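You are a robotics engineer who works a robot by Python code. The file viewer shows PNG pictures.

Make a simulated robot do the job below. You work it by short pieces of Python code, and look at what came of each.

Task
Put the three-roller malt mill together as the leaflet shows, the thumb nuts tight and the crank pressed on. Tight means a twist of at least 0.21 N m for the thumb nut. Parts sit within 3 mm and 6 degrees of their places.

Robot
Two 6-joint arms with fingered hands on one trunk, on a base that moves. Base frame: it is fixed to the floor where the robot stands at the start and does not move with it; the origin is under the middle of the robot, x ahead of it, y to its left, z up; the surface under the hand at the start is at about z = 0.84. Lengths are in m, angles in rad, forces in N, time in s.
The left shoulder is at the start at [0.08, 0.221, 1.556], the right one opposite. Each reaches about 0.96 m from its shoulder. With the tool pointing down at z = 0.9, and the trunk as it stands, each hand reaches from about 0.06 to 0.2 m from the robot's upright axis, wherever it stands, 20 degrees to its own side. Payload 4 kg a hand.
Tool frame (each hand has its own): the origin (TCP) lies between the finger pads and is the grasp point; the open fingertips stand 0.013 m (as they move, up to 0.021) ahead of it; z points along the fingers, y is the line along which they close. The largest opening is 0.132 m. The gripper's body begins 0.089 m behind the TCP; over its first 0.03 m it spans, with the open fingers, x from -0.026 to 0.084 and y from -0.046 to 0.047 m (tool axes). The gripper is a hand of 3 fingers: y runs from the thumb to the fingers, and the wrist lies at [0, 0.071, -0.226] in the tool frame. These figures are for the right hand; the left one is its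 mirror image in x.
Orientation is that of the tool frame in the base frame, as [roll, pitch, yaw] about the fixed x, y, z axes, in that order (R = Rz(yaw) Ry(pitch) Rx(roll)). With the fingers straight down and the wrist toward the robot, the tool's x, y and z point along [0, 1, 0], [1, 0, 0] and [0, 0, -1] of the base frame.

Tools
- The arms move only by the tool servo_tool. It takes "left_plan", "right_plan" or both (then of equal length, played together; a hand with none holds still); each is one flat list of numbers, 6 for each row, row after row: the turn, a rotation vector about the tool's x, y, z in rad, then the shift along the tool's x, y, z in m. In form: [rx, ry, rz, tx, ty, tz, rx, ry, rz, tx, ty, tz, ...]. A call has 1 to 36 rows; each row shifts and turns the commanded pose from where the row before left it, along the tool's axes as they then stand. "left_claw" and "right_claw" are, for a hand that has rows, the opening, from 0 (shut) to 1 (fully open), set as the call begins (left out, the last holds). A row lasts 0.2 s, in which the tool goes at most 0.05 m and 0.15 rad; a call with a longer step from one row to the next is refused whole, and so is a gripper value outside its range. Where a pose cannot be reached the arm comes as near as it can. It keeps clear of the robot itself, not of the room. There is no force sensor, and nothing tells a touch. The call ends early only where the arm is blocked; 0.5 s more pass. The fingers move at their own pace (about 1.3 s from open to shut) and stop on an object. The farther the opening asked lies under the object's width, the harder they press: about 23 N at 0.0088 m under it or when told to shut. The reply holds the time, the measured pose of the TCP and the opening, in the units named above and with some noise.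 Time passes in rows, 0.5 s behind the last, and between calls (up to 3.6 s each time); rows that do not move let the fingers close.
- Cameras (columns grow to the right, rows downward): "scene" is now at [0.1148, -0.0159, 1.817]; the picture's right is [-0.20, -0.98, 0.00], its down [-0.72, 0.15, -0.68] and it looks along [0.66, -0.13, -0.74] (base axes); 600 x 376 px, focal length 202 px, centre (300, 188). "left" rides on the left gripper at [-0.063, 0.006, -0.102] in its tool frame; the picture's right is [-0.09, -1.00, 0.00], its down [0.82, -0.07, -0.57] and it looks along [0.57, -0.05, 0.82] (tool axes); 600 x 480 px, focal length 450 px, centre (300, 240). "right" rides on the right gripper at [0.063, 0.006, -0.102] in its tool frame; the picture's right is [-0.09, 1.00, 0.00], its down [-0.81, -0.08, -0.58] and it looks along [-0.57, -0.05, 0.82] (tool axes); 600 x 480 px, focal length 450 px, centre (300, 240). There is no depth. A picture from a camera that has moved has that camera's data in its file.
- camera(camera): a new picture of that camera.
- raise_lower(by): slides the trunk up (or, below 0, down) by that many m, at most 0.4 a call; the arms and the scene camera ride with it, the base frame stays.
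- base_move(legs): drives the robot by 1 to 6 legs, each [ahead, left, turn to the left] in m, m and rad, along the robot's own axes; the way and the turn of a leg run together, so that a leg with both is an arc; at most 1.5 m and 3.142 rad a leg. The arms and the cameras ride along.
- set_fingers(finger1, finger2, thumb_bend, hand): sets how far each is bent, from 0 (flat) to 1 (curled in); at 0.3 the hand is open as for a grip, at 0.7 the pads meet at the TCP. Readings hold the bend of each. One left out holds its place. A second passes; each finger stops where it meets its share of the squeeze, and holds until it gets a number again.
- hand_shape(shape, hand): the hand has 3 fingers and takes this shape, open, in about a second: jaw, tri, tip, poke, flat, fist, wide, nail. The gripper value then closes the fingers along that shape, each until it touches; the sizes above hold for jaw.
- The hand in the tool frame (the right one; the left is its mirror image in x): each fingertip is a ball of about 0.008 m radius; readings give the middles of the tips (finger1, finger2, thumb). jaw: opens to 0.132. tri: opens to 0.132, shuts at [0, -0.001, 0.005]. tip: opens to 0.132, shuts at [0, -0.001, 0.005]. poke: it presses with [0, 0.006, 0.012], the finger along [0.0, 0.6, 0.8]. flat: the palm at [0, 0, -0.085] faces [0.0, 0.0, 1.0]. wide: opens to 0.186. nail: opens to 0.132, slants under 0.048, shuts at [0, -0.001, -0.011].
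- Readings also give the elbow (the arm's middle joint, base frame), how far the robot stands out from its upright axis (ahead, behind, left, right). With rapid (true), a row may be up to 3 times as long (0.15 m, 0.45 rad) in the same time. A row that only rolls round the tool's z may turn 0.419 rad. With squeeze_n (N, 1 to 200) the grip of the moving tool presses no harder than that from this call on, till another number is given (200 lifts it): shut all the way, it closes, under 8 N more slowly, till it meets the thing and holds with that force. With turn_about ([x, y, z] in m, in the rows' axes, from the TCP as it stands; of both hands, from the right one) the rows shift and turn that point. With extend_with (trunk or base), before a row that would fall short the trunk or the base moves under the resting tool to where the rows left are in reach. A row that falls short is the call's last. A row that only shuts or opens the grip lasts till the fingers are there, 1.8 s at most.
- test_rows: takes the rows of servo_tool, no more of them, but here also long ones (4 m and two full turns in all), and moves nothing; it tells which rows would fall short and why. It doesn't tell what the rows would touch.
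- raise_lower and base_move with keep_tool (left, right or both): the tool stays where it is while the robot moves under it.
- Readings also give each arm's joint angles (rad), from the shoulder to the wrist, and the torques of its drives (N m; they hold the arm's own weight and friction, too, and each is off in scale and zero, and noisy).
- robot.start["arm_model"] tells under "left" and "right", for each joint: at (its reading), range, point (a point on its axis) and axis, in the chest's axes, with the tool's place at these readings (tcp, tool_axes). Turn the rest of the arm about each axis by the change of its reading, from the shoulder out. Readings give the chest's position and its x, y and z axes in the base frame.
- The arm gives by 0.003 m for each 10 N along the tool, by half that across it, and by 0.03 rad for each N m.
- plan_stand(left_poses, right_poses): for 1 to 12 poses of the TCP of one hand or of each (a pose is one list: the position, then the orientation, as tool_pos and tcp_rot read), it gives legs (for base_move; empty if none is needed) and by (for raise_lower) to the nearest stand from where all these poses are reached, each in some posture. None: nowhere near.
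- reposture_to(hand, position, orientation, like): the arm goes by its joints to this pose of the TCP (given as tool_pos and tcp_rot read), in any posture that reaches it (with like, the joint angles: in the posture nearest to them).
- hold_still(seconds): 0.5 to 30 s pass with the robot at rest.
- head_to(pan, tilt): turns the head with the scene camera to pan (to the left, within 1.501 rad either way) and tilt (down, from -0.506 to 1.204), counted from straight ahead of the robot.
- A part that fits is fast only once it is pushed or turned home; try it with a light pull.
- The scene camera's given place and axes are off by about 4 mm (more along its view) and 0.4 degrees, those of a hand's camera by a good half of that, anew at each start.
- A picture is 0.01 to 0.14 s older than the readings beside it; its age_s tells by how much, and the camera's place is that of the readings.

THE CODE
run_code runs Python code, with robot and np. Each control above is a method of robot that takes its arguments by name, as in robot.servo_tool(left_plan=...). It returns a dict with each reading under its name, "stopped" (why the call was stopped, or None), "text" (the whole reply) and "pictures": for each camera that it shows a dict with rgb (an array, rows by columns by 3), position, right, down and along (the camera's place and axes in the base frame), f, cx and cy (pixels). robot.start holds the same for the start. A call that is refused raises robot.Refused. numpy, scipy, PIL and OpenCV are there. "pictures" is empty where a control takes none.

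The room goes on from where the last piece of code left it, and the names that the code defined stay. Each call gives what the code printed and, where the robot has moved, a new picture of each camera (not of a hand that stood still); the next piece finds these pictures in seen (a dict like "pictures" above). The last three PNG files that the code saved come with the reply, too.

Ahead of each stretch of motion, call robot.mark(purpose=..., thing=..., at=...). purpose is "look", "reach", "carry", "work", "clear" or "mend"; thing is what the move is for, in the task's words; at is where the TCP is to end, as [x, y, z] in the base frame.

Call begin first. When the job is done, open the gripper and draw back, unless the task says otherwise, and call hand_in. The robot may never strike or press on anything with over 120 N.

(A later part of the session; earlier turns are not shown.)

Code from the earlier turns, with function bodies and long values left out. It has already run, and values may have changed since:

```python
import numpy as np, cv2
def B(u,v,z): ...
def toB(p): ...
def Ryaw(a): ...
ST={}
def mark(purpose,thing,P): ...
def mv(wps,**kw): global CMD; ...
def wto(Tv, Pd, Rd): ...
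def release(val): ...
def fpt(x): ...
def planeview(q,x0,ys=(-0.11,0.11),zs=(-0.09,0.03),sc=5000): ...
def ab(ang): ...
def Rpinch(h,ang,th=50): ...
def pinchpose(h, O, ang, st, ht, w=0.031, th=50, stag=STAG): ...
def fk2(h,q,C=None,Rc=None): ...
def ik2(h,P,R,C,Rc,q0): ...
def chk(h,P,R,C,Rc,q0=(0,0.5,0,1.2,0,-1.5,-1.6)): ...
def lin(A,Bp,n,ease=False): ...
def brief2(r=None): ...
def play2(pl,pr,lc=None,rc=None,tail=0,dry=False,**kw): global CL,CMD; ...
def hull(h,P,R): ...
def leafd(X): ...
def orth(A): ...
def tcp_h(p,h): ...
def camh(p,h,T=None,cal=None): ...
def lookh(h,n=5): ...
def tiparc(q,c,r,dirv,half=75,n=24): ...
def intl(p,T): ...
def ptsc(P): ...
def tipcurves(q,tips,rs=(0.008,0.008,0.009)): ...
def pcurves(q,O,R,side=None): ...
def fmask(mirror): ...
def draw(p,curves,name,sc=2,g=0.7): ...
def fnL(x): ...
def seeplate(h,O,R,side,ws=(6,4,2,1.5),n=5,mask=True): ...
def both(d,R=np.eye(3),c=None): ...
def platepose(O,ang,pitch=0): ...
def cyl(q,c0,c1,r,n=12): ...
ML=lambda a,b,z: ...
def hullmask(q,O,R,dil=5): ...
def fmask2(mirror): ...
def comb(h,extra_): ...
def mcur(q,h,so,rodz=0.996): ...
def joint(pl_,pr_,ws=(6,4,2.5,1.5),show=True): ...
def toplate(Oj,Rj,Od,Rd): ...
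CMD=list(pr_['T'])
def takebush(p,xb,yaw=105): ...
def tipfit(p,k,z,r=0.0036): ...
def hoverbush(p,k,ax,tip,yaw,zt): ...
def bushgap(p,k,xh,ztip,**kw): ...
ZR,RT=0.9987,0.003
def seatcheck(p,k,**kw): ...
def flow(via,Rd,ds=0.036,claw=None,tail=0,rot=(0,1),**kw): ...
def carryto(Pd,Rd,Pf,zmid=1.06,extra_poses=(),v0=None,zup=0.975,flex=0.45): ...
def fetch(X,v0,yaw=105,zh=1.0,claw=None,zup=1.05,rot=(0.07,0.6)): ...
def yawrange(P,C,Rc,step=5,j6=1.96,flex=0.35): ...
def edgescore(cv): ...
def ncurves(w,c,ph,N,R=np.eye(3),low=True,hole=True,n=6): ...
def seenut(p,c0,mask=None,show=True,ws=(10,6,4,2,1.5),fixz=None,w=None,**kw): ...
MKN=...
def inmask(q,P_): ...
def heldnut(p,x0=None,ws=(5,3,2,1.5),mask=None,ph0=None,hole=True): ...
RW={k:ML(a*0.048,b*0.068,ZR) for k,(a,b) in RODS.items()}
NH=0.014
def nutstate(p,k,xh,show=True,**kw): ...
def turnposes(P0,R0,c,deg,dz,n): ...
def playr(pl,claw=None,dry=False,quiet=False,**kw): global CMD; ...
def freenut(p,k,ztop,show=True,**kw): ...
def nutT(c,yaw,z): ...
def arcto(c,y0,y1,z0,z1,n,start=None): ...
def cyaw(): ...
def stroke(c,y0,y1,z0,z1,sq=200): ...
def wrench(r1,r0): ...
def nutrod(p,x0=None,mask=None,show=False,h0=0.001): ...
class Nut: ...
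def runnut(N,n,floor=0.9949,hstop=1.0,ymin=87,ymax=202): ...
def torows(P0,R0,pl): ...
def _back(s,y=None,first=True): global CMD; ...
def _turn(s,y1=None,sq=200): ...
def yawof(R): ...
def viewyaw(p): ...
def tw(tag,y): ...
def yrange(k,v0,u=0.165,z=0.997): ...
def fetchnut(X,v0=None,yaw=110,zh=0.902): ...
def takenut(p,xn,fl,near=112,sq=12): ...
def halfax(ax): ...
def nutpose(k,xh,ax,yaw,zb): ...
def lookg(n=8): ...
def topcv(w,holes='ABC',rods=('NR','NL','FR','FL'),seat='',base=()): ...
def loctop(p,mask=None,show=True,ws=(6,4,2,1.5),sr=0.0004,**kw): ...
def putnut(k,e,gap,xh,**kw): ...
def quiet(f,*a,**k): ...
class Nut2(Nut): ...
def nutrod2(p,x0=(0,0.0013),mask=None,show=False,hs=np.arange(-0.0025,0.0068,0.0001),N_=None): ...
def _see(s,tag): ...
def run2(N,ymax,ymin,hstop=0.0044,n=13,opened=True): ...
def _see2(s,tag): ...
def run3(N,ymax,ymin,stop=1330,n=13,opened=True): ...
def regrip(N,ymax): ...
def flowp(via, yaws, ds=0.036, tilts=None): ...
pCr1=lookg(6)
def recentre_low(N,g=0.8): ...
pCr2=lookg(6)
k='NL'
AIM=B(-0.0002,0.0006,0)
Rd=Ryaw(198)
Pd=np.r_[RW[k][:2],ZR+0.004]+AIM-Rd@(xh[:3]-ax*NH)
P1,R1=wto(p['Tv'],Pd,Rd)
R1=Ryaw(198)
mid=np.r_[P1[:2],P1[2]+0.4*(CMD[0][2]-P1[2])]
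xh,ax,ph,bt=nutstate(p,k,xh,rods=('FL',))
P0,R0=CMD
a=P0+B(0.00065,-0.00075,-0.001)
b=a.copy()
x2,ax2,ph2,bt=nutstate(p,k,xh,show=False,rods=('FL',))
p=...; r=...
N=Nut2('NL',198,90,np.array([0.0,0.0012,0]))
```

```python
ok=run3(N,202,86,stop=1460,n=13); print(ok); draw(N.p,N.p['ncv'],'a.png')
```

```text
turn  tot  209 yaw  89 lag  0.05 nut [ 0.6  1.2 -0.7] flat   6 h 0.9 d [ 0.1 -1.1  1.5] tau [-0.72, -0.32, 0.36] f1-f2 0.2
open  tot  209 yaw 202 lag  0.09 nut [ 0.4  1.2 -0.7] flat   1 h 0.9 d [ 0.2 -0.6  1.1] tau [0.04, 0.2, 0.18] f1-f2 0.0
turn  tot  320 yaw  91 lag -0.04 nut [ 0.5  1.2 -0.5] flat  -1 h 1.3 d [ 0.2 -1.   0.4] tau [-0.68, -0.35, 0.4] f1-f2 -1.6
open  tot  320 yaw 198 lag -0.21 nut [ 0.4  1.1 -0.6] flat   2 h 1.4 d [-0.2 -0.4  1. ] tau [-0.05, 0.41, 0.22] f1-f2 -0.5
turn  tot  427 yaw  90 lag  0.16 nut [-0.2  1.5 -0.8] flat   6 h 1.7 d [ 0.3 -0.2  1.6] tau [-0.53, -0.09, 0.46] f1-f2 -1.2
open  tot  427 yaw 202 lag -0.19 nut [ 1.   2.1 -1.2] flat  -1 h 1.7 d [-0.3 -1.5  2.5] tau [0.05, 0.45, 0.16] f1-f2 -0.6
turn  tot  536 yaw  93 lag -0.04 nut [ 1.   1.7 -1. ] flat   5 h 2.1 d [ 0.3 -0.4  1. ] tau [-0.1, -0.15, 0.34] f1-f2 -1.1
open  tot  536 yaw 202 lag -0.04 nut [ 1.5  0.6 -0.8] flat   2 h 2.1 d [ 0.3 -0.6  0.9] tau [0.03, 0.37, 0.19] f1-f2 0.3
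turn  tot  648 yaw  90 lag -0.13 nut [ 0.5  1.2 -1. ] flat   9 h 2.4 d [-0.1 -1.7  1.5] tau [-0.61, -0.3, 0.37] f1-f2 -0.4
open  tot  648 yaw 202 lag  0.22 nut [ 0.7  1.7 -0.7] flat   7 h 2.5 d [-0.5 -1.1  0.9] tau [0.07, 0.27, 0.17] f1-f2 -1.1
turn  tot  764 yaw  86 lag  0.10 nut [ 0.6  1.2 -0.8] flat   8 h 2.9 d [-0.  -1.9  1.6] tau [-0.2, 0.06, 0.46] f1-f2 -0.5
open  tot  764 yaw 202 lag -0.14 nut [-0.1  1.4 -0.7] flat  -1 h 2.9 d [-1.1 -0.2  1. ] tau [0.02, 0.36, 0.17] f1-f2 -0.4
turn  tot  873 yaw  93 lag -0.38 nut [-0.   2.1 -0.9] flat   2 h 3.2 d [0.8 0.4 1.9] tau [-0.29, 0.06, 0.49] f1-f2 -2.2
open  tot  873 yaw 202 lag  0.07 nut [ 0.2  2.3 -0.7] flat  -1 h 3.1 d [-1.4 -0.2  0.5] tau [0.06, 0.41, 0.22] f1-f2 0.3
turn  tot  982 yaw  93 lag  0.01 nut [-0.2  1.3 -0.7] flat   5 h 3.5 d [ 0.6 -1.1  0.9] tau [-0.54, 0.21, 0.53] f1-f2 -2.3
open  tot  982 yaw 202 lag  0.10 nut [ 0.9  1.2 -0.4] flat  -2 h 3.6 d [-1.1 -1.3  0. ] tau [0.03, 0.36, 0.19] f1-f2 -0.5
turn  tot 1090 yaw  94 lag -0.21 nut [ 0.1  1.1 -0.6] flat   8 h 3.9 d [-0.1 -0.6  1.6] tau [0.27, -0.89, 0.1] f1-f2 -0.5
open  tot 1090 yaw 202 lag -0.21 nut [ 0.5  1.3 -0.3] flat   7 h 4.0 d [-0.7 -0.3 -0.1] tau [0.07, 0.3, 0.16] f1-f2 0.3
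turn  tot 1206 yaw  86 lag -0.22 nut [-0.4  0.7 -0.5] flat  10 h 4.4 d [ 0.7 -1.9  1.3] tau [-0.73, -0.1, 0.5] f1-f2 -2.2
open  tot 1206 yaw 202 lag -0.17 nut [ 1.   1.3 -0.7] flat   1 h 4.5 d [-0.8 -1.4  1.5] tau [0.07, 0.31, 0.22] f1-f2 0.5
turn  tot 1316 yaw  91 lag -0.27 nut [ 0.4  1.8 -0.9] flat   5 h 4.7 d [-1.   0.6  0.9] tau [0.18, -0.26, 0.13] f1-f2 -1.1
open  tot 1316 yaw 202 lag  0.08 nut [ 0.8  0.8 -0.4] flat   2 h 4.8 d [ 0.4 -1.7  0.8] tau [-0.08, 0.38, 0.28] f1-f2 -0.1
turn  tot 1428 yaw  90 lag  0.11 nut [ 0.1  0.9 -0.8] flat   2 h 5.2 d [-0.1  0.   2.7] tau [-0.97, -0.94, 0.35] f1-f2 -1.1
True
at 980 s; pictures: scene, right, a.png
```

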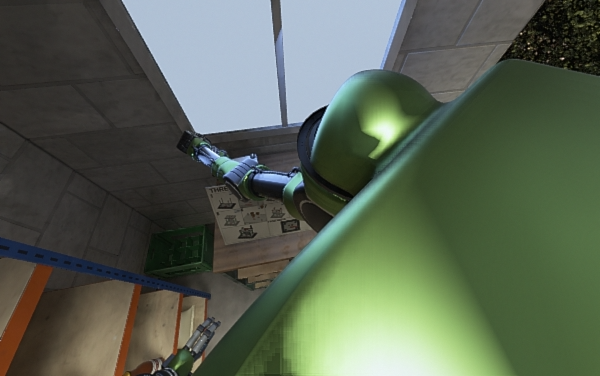

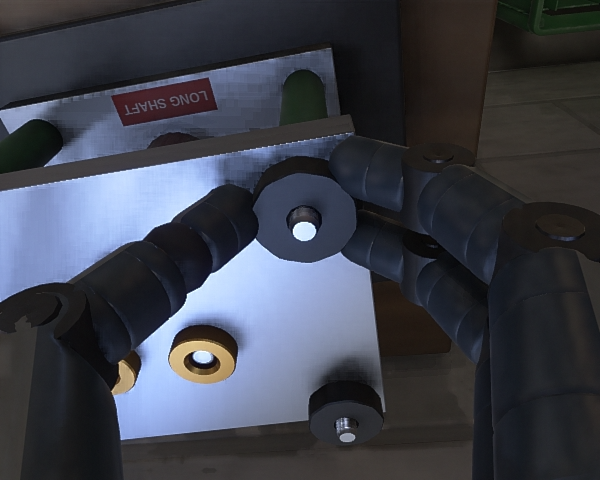

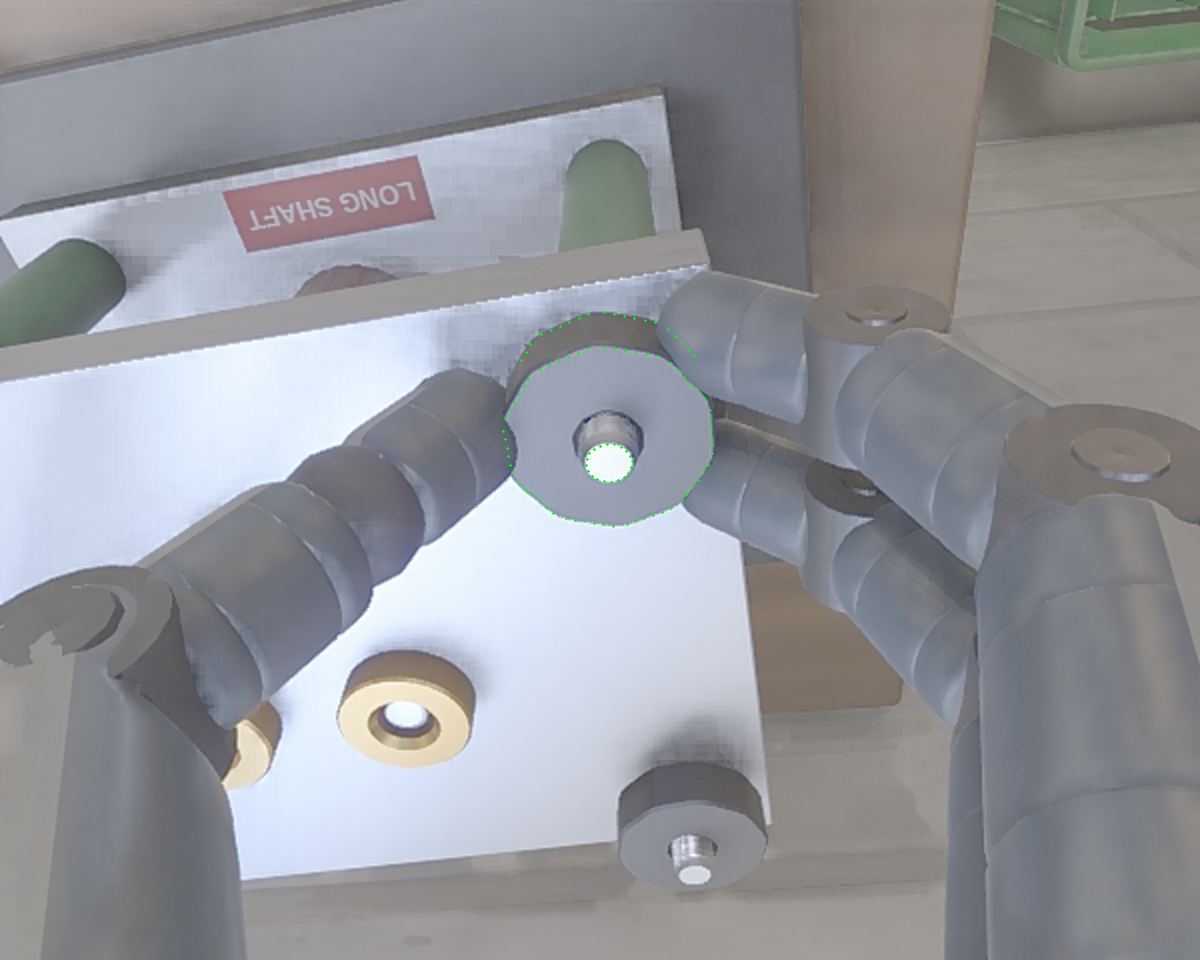

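```python
regrip(N,202); N.turn(cyaw()-62); f0=(N.fl-cyaw()+18)%36-18; l0=min(N.lag,0.0)
while N.lag<0.3 and cyaw()>104 and abs(N.asym)<0.004 and abs((N.fl-cyaw()-f0+18)%36-18)<9:
    N.turn(max(86,cyaw()-25),grip=False)
draw(N.p,N.p['ncv'],'a.png')
```

```text
open  tot 1428 yaw 199 lag -0.16 nut [0.9 0.7 0.1] flat   0 h 5.2 d [ 0.5 -1.4  0.8] tau [-0.08, 0.34, 0.24] f1-f2 -0.5
turn  tot 1490 yaw 137 lag -0.10 nut [ 0.6  1.4 -0.2] flat   7 h 5.2 d [-1.  -1.   1.7] tau [-0.57, -0.2, 0.25] f1-f2 -1.0
turn  tot 1515 yaw 112 lag -0.01 nut [ 0.5  1.4 -0.1] flat   9 h 5.4 d [ 0.1 -0.9  1.5] tau [-0.55, -0.98, 0.05] f1-f2 -1.0
turn  tot 1540 yaw  87 lag -0.00 nut [ 0.3  1.3 -0.1] flat  10 h 5.4 d [-0.  -0.5  1.1] tau [-0.23, -0.96, 0.25] f1-f2 -0.6
at 991 s; pictures: scene, a.png
```

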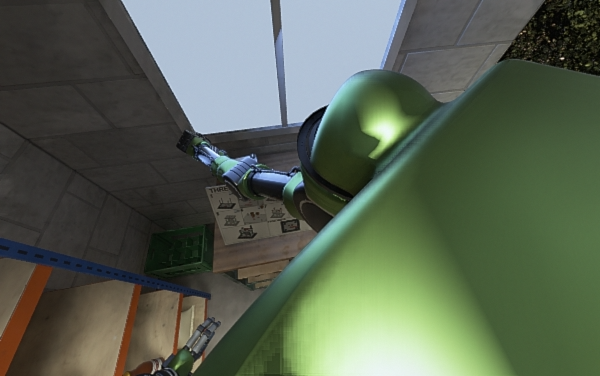

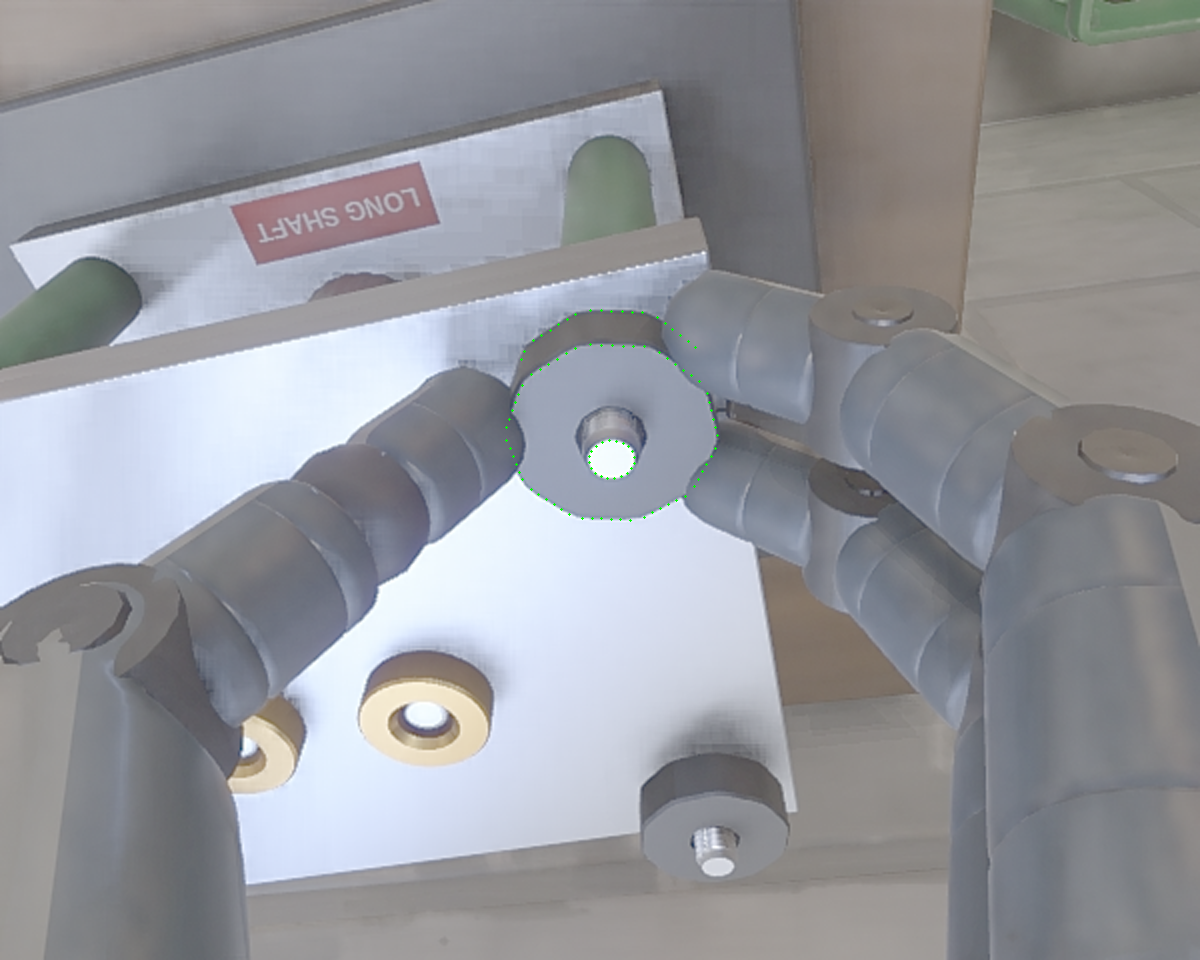

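```python
regrip(N,172); l0=N.lag; N.turn(cyaw()-24); f0=(N.fl-cyaw()+18)%36-18
while N.lag<0.5 and cyaw()>100 and abs(N.asym)<0.0035:
    N.turn(cyaw()-(18 if N.lag<0.15 else 10),grip=False)
draw(N.p,N.p['ncv'],'a.png')
```

```text
open  tot 1540 yaw 170 lag -0.39 nut [ 1.   1.6 -0.1] flat   0 h 5.2 d [-0.5 -0.5  1.8] tau [-0.4, 0.2, 0.2] f1-f2 -0.6
turn  tot 1564 yaw 146 lag -0.02 nut [-1.  1. -0.] flat  12 h 5.5 d [ 1.2 -0.1  2. ] tau [-0.31, 0.63, 0.55] f1-f2 -3.8
at 997 s; pictures: scene, right, a.png
```

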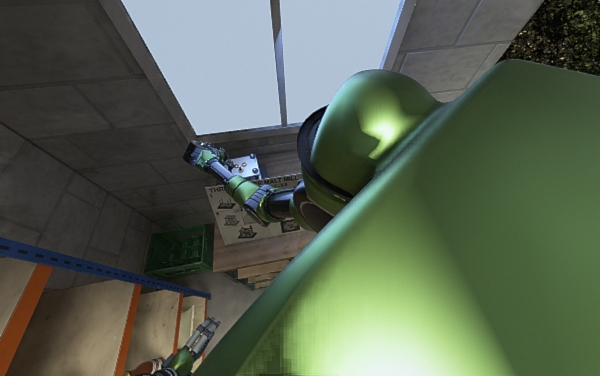

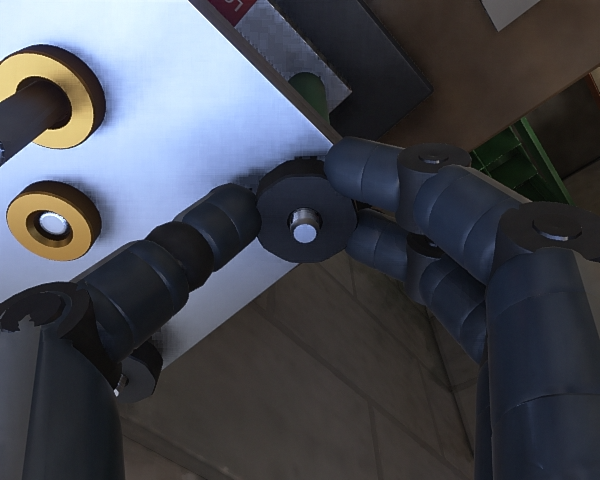

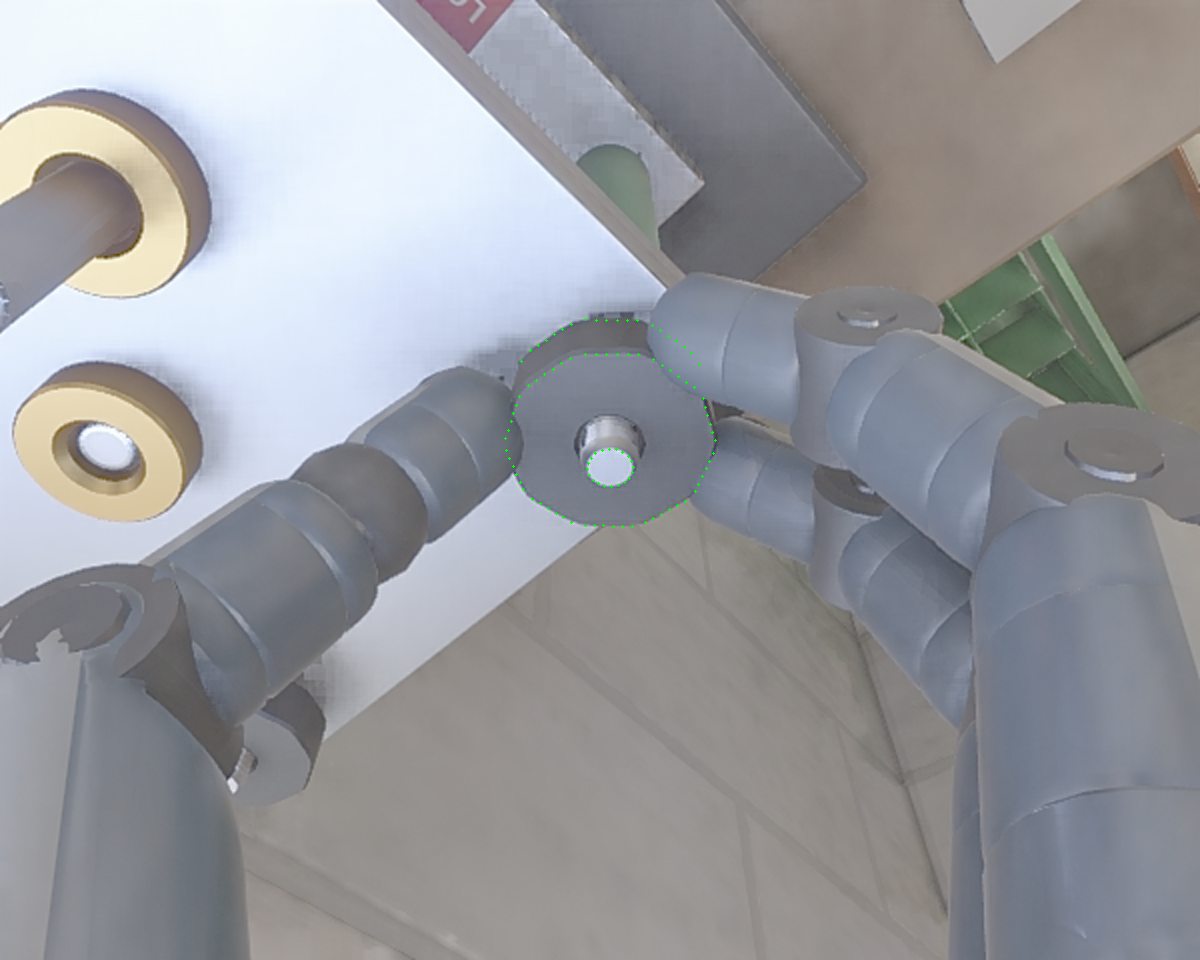

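```python
def turnshift(N,dy,dx):
    y0=cyaw(); y1=y0-dy; z=CMD[0][2]; P0,R0=N.T(y0,z); dP=CMD[0]-P0; pl=[]
    for k_ in (0.5,1):
        P,R=N.T(y0-dy*k_,z); pl.append((P+dP+R@np.array([dx*k_,0,0]),R))
    mark('work','thumb nut',pl[-1][0]); r=playr(pl,quiet=True); assert r['stopped'] is None; N.tot+=dy; return N.see('turn')
turnshift(N,12,-0.0008); print(ST['r']['right_fingertips']); draw(N.p,N.p['ncv'],'a.png')
```

```text
turn  tot 1576 yaw 134 lag  0.30 nut [-1.7  1.4 -0. ] flat -12 h 5.4 d [1.5 1.5 1.1] tau [-0.78, 1.23, 1.07] f1-f2 -5.1
[[0.0117, 0.0151, 0.0038], [-0.0126, 0.0202, 0.0058], [0.0, -0.0183, 0.0023]]
at 998 s; pictures: scene, right, a.png
```

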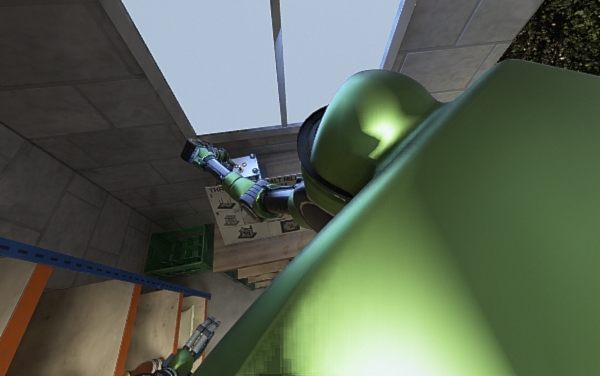

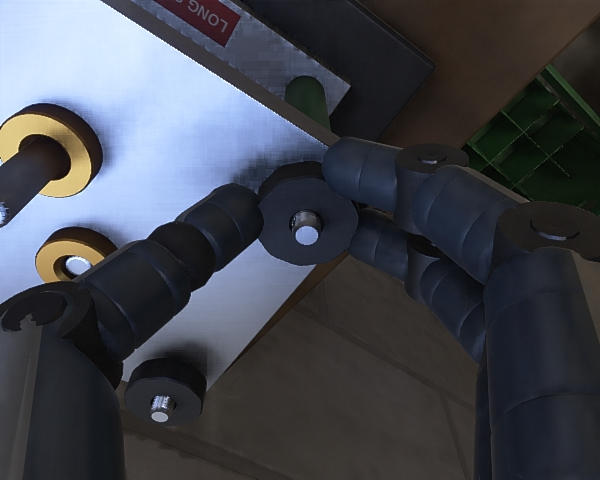

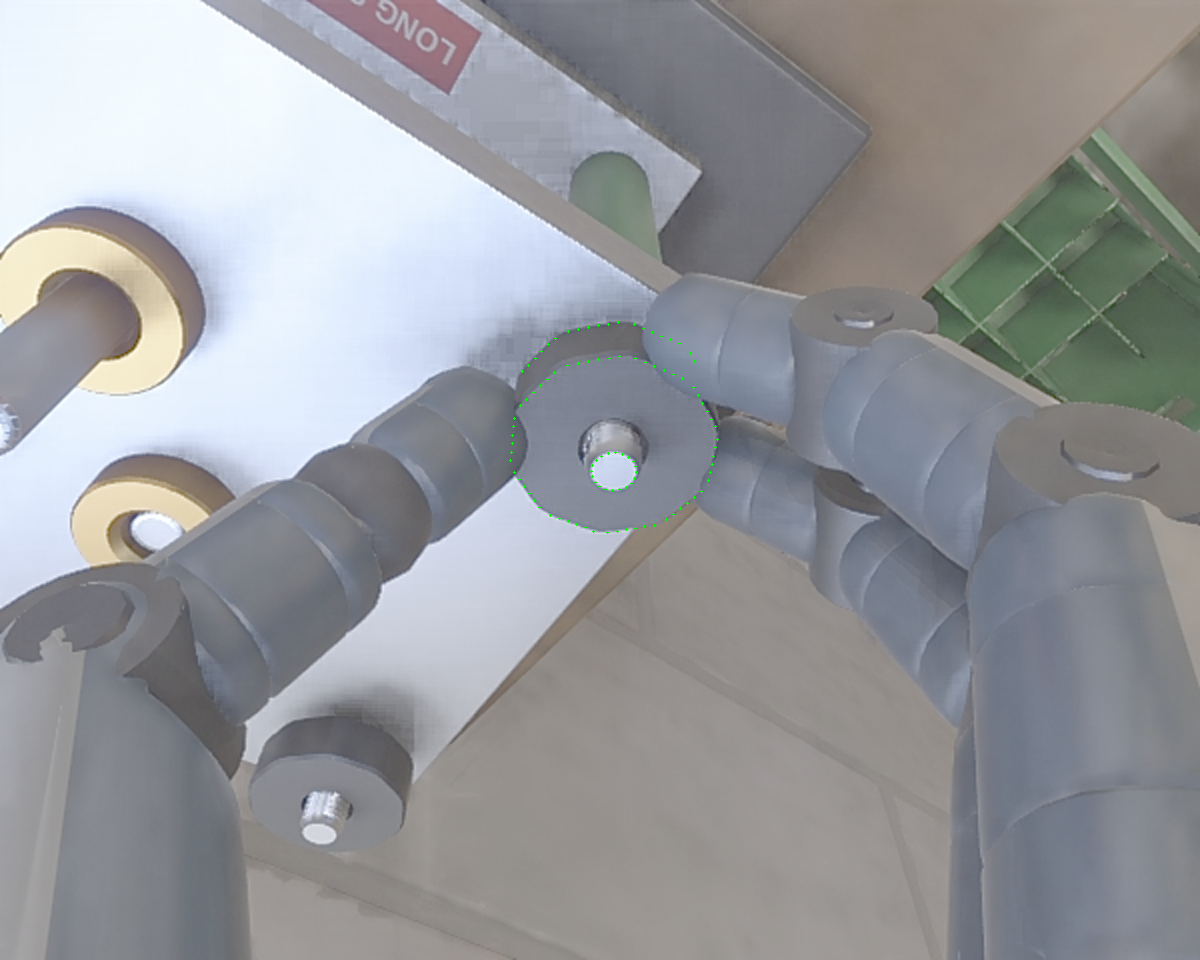

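```python
r1=ST['r']; release(0.28); wrench(r1,ST['r']); N.see('open'); print(N.err,N.fl)
draw(N.p,N.p['ncv'],'a.png')
```

```text
t 999.4 stopped None TCP [0.8712 0.2846 0.9942] yaw 133.6 z [-0.0018 -0.0053] w 0.0363 | base [0.1644 0.029 ] hd 49.7 zc 1.523
  q [0.141, 0.592, 0.0, 1.056, -0.7, -1.613, -1.649] tau [-2.08, 15.95, -1.44, 6.53, -0.4, -0.1, 0.24]
hand pushes with N (bench) [6.0917 3.3048 0.2355] torque [ 0.0006 -0.0197 -0.2759] sd z 0.10
open  tot 1576 yaw 134 lag  0.00 nut [ 1.5  1.9 -0.3] flat -15 h 5.1 d [ 0.2 -0.   1.4] tau [-0.4, -0.1, 0.24] f1-f2 1.0
[-0.001   0.0001  0.    ] 10.5
at 999 s; pictures: scene, right, a.png
```

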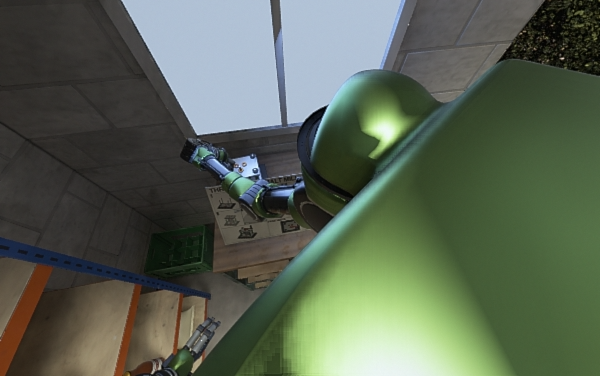

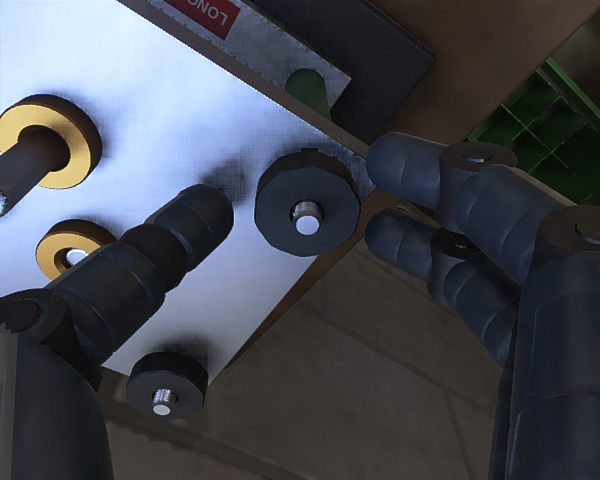

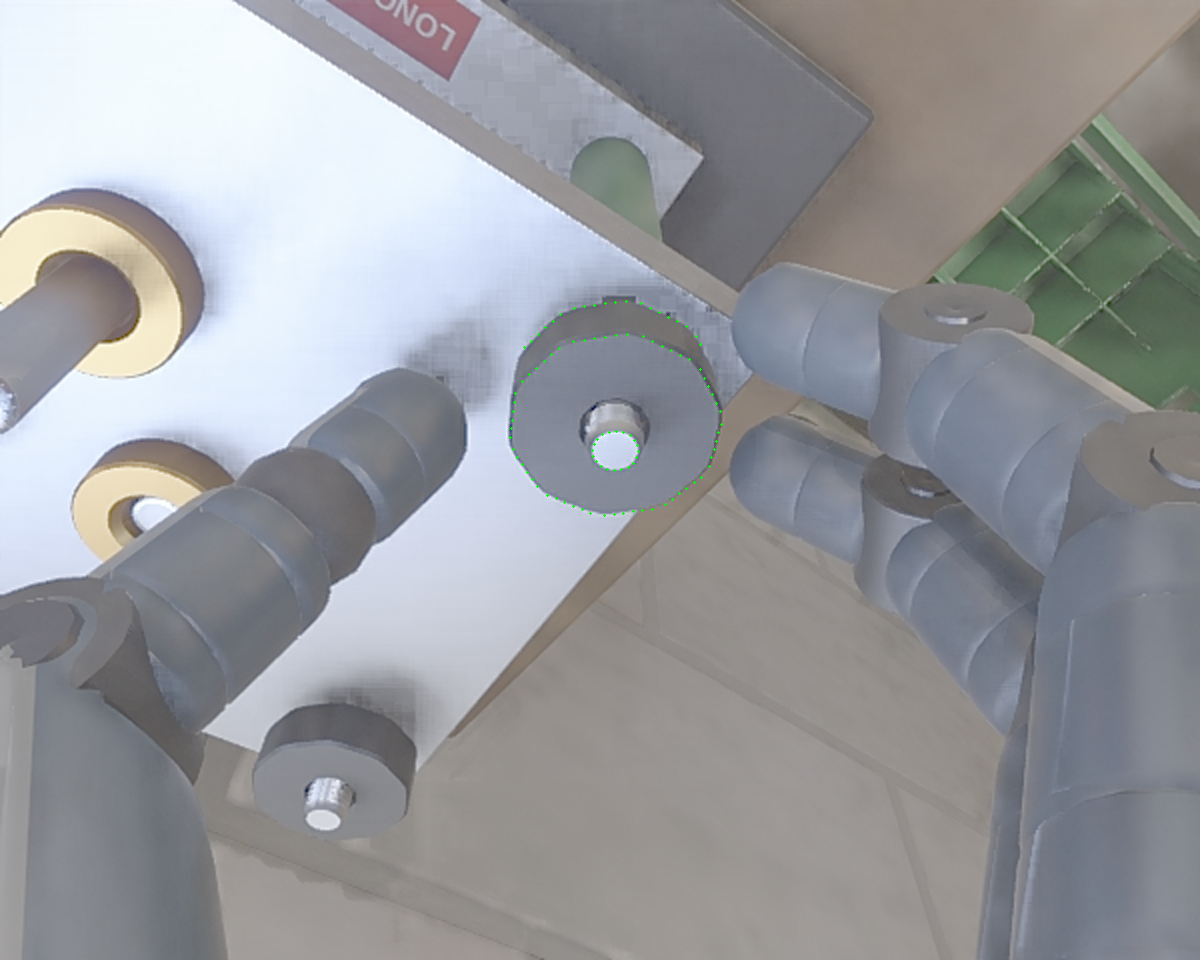

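```python
N.turn(cyaw()-16); print(ST['r']['right_fingertips']); draw(N.p,N.p['ncv'],'a.png')
```

```text
turn  tot 1592 yaw 118 lag  0.48 nut [0.8 2.4 0. ] flat   1 h 5.4 d [-0.1  0.2  1.1] tau [-0.21, -0.07, 0.63] f1-f2 -2.1
[[0.0119, 0.018, 0.0052], [-0.0129, 0.0201, 0.0048], [0.0001, -0.0175, 0.0028]]
at 1001 s; pictures: scene, right, a.png
```

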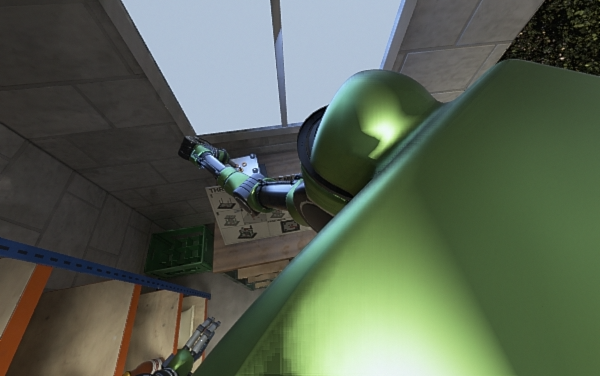

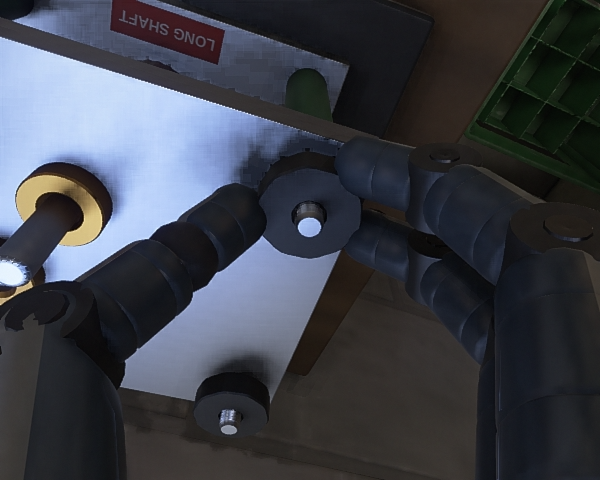

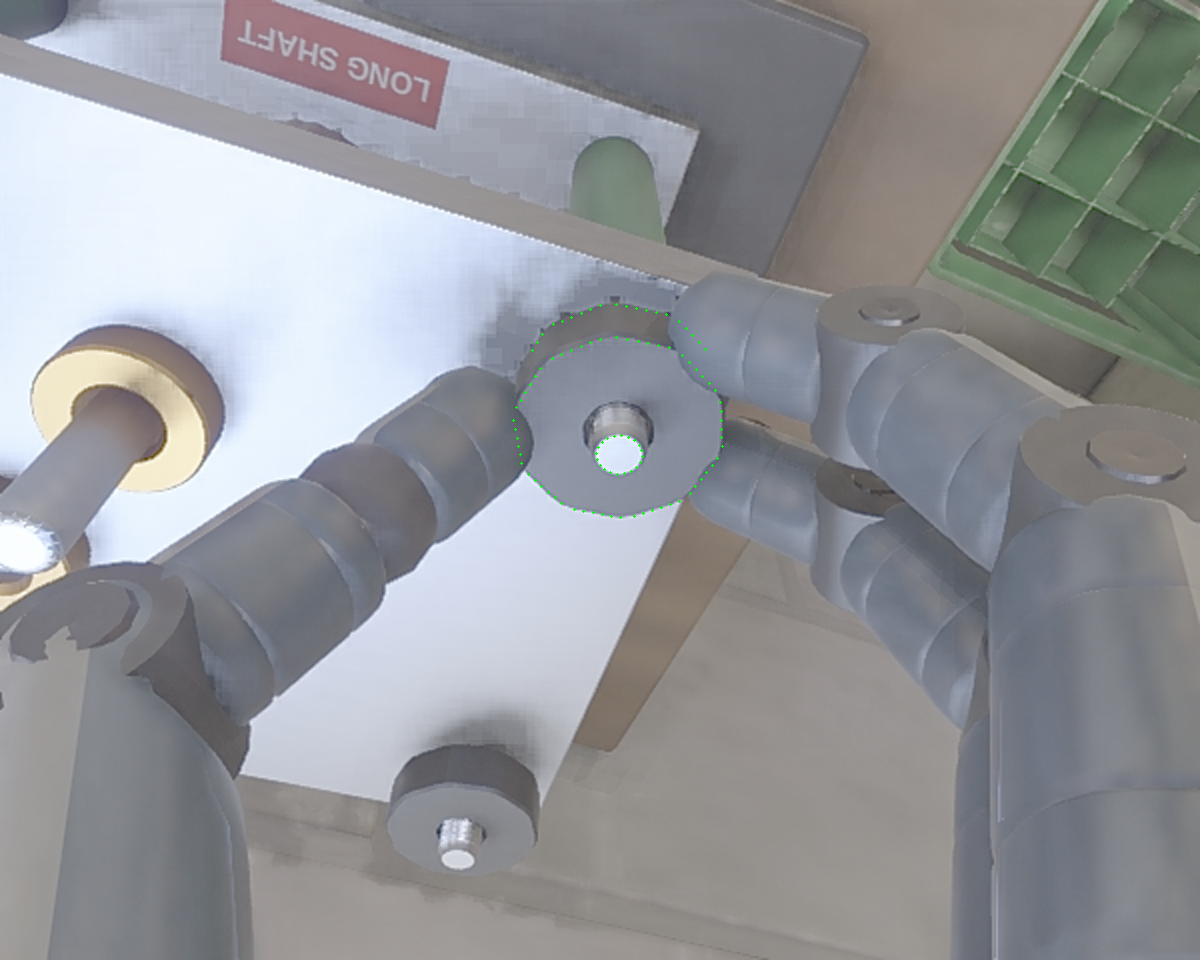

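```python
N.turn(cyaw()-12,grip=False); print(ST['r']['right_fingertips'],N.fl); draw(N.p,N.p['ncv'],'a.png')
```

```text
turn  tot 1604 yaw 106 lag  0.83 nut [0.8 2.2 0.3] flat   2 h 5.5 d [0.  0.7 0.5] tau [0.03, -0.27, 0.69] f1-f2 -2.1
[[0.0119, 0.018, 0.0052], [-0.0129, 0.0201, 0.0048], [-0.0004, -0.0176, 0.0026]] 0.0
at 1002 s; pictures: scene, right, a.png
```

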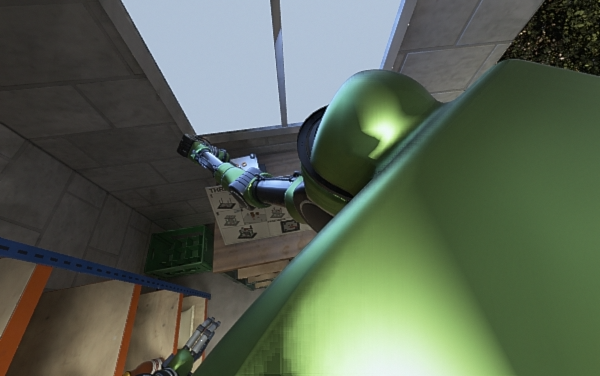

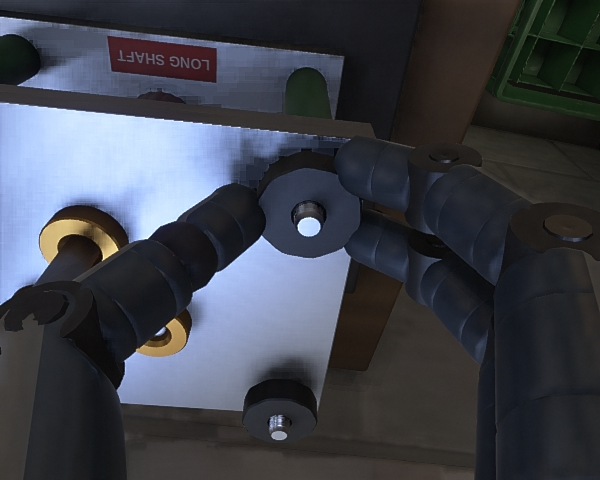

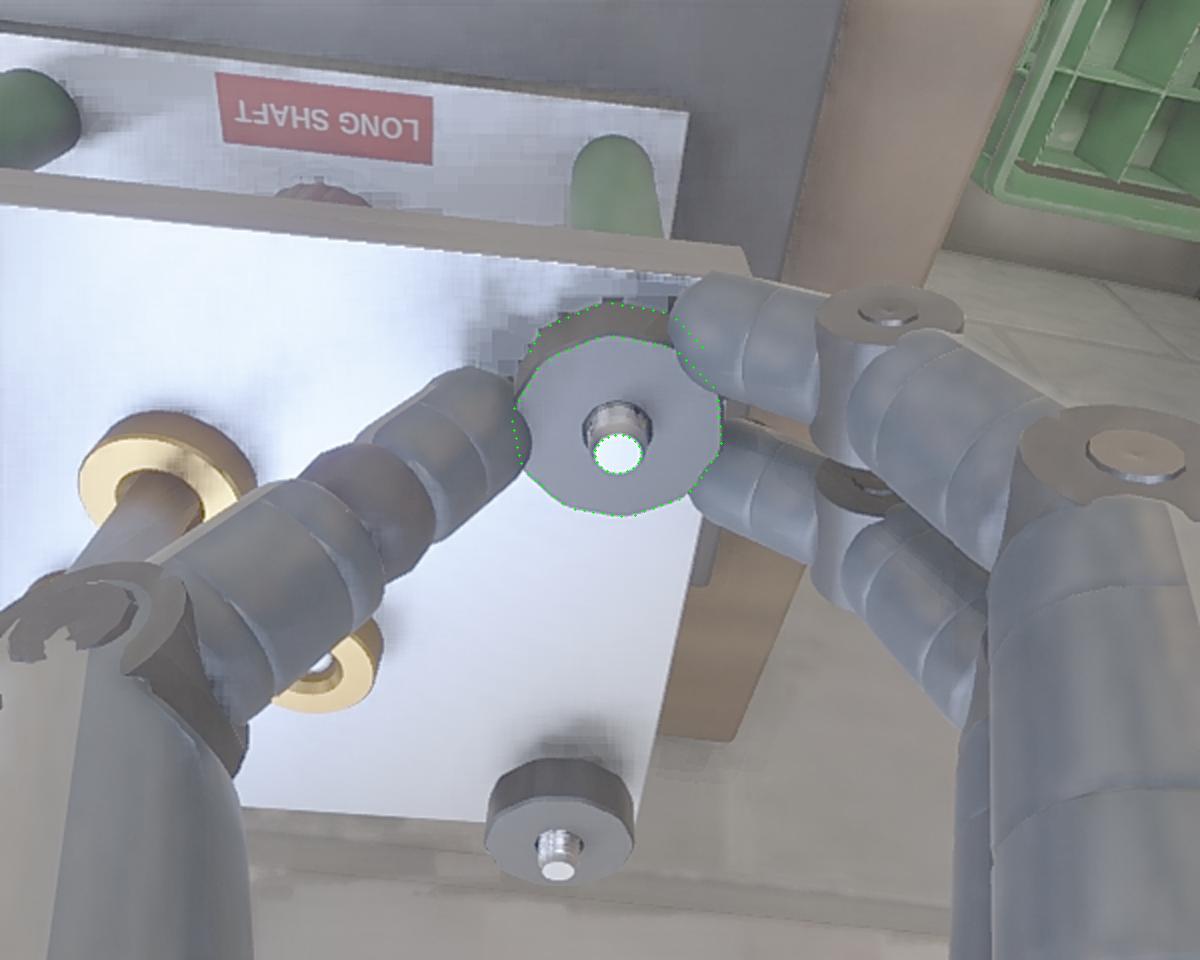

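```python
r1=ST['r']; mark('clear','thumb nut',CMD[0]); release(0.28); wrench(r1,ST['r']); N.see('open')
def sv(p,name,g=0.7,sc=2): draw(p,[],name,sc=sc,g=g)
sv(pCr1,'a.png'); sv(pCr2,'b.png')
```

```text
t 1003.0 stopped None TCP [0.8708 0.2857 0.9957] yaw 105.4 z [-0.0015 -0.0021] w 0.037 | base [0.1644 0.0292] hd 49.7 zc 1.523
  q [0.152, 0.717, 0.0, 0.838, -0.648, -1.84, -1.21] tau [-2.13, 16.85, -1.28, 6.48, -0.3, -0.41, 0.27]
hand pushes with N (bench) [0.6261 2.4822 1.3732] torque [ 0.0264  0.0375 -0.4226] sd z 0.10
open  tot 1604 yaw 106 lag -0.07 nut [1.5 0.6 0.1] flat   1 h 5.1 d [-0.2 -0.7  0.2] tau [-0.3, -0.41, 0.27] f1-f2 -0.4
at 1003 s; pictures: scene, right, a.png, b.png
```

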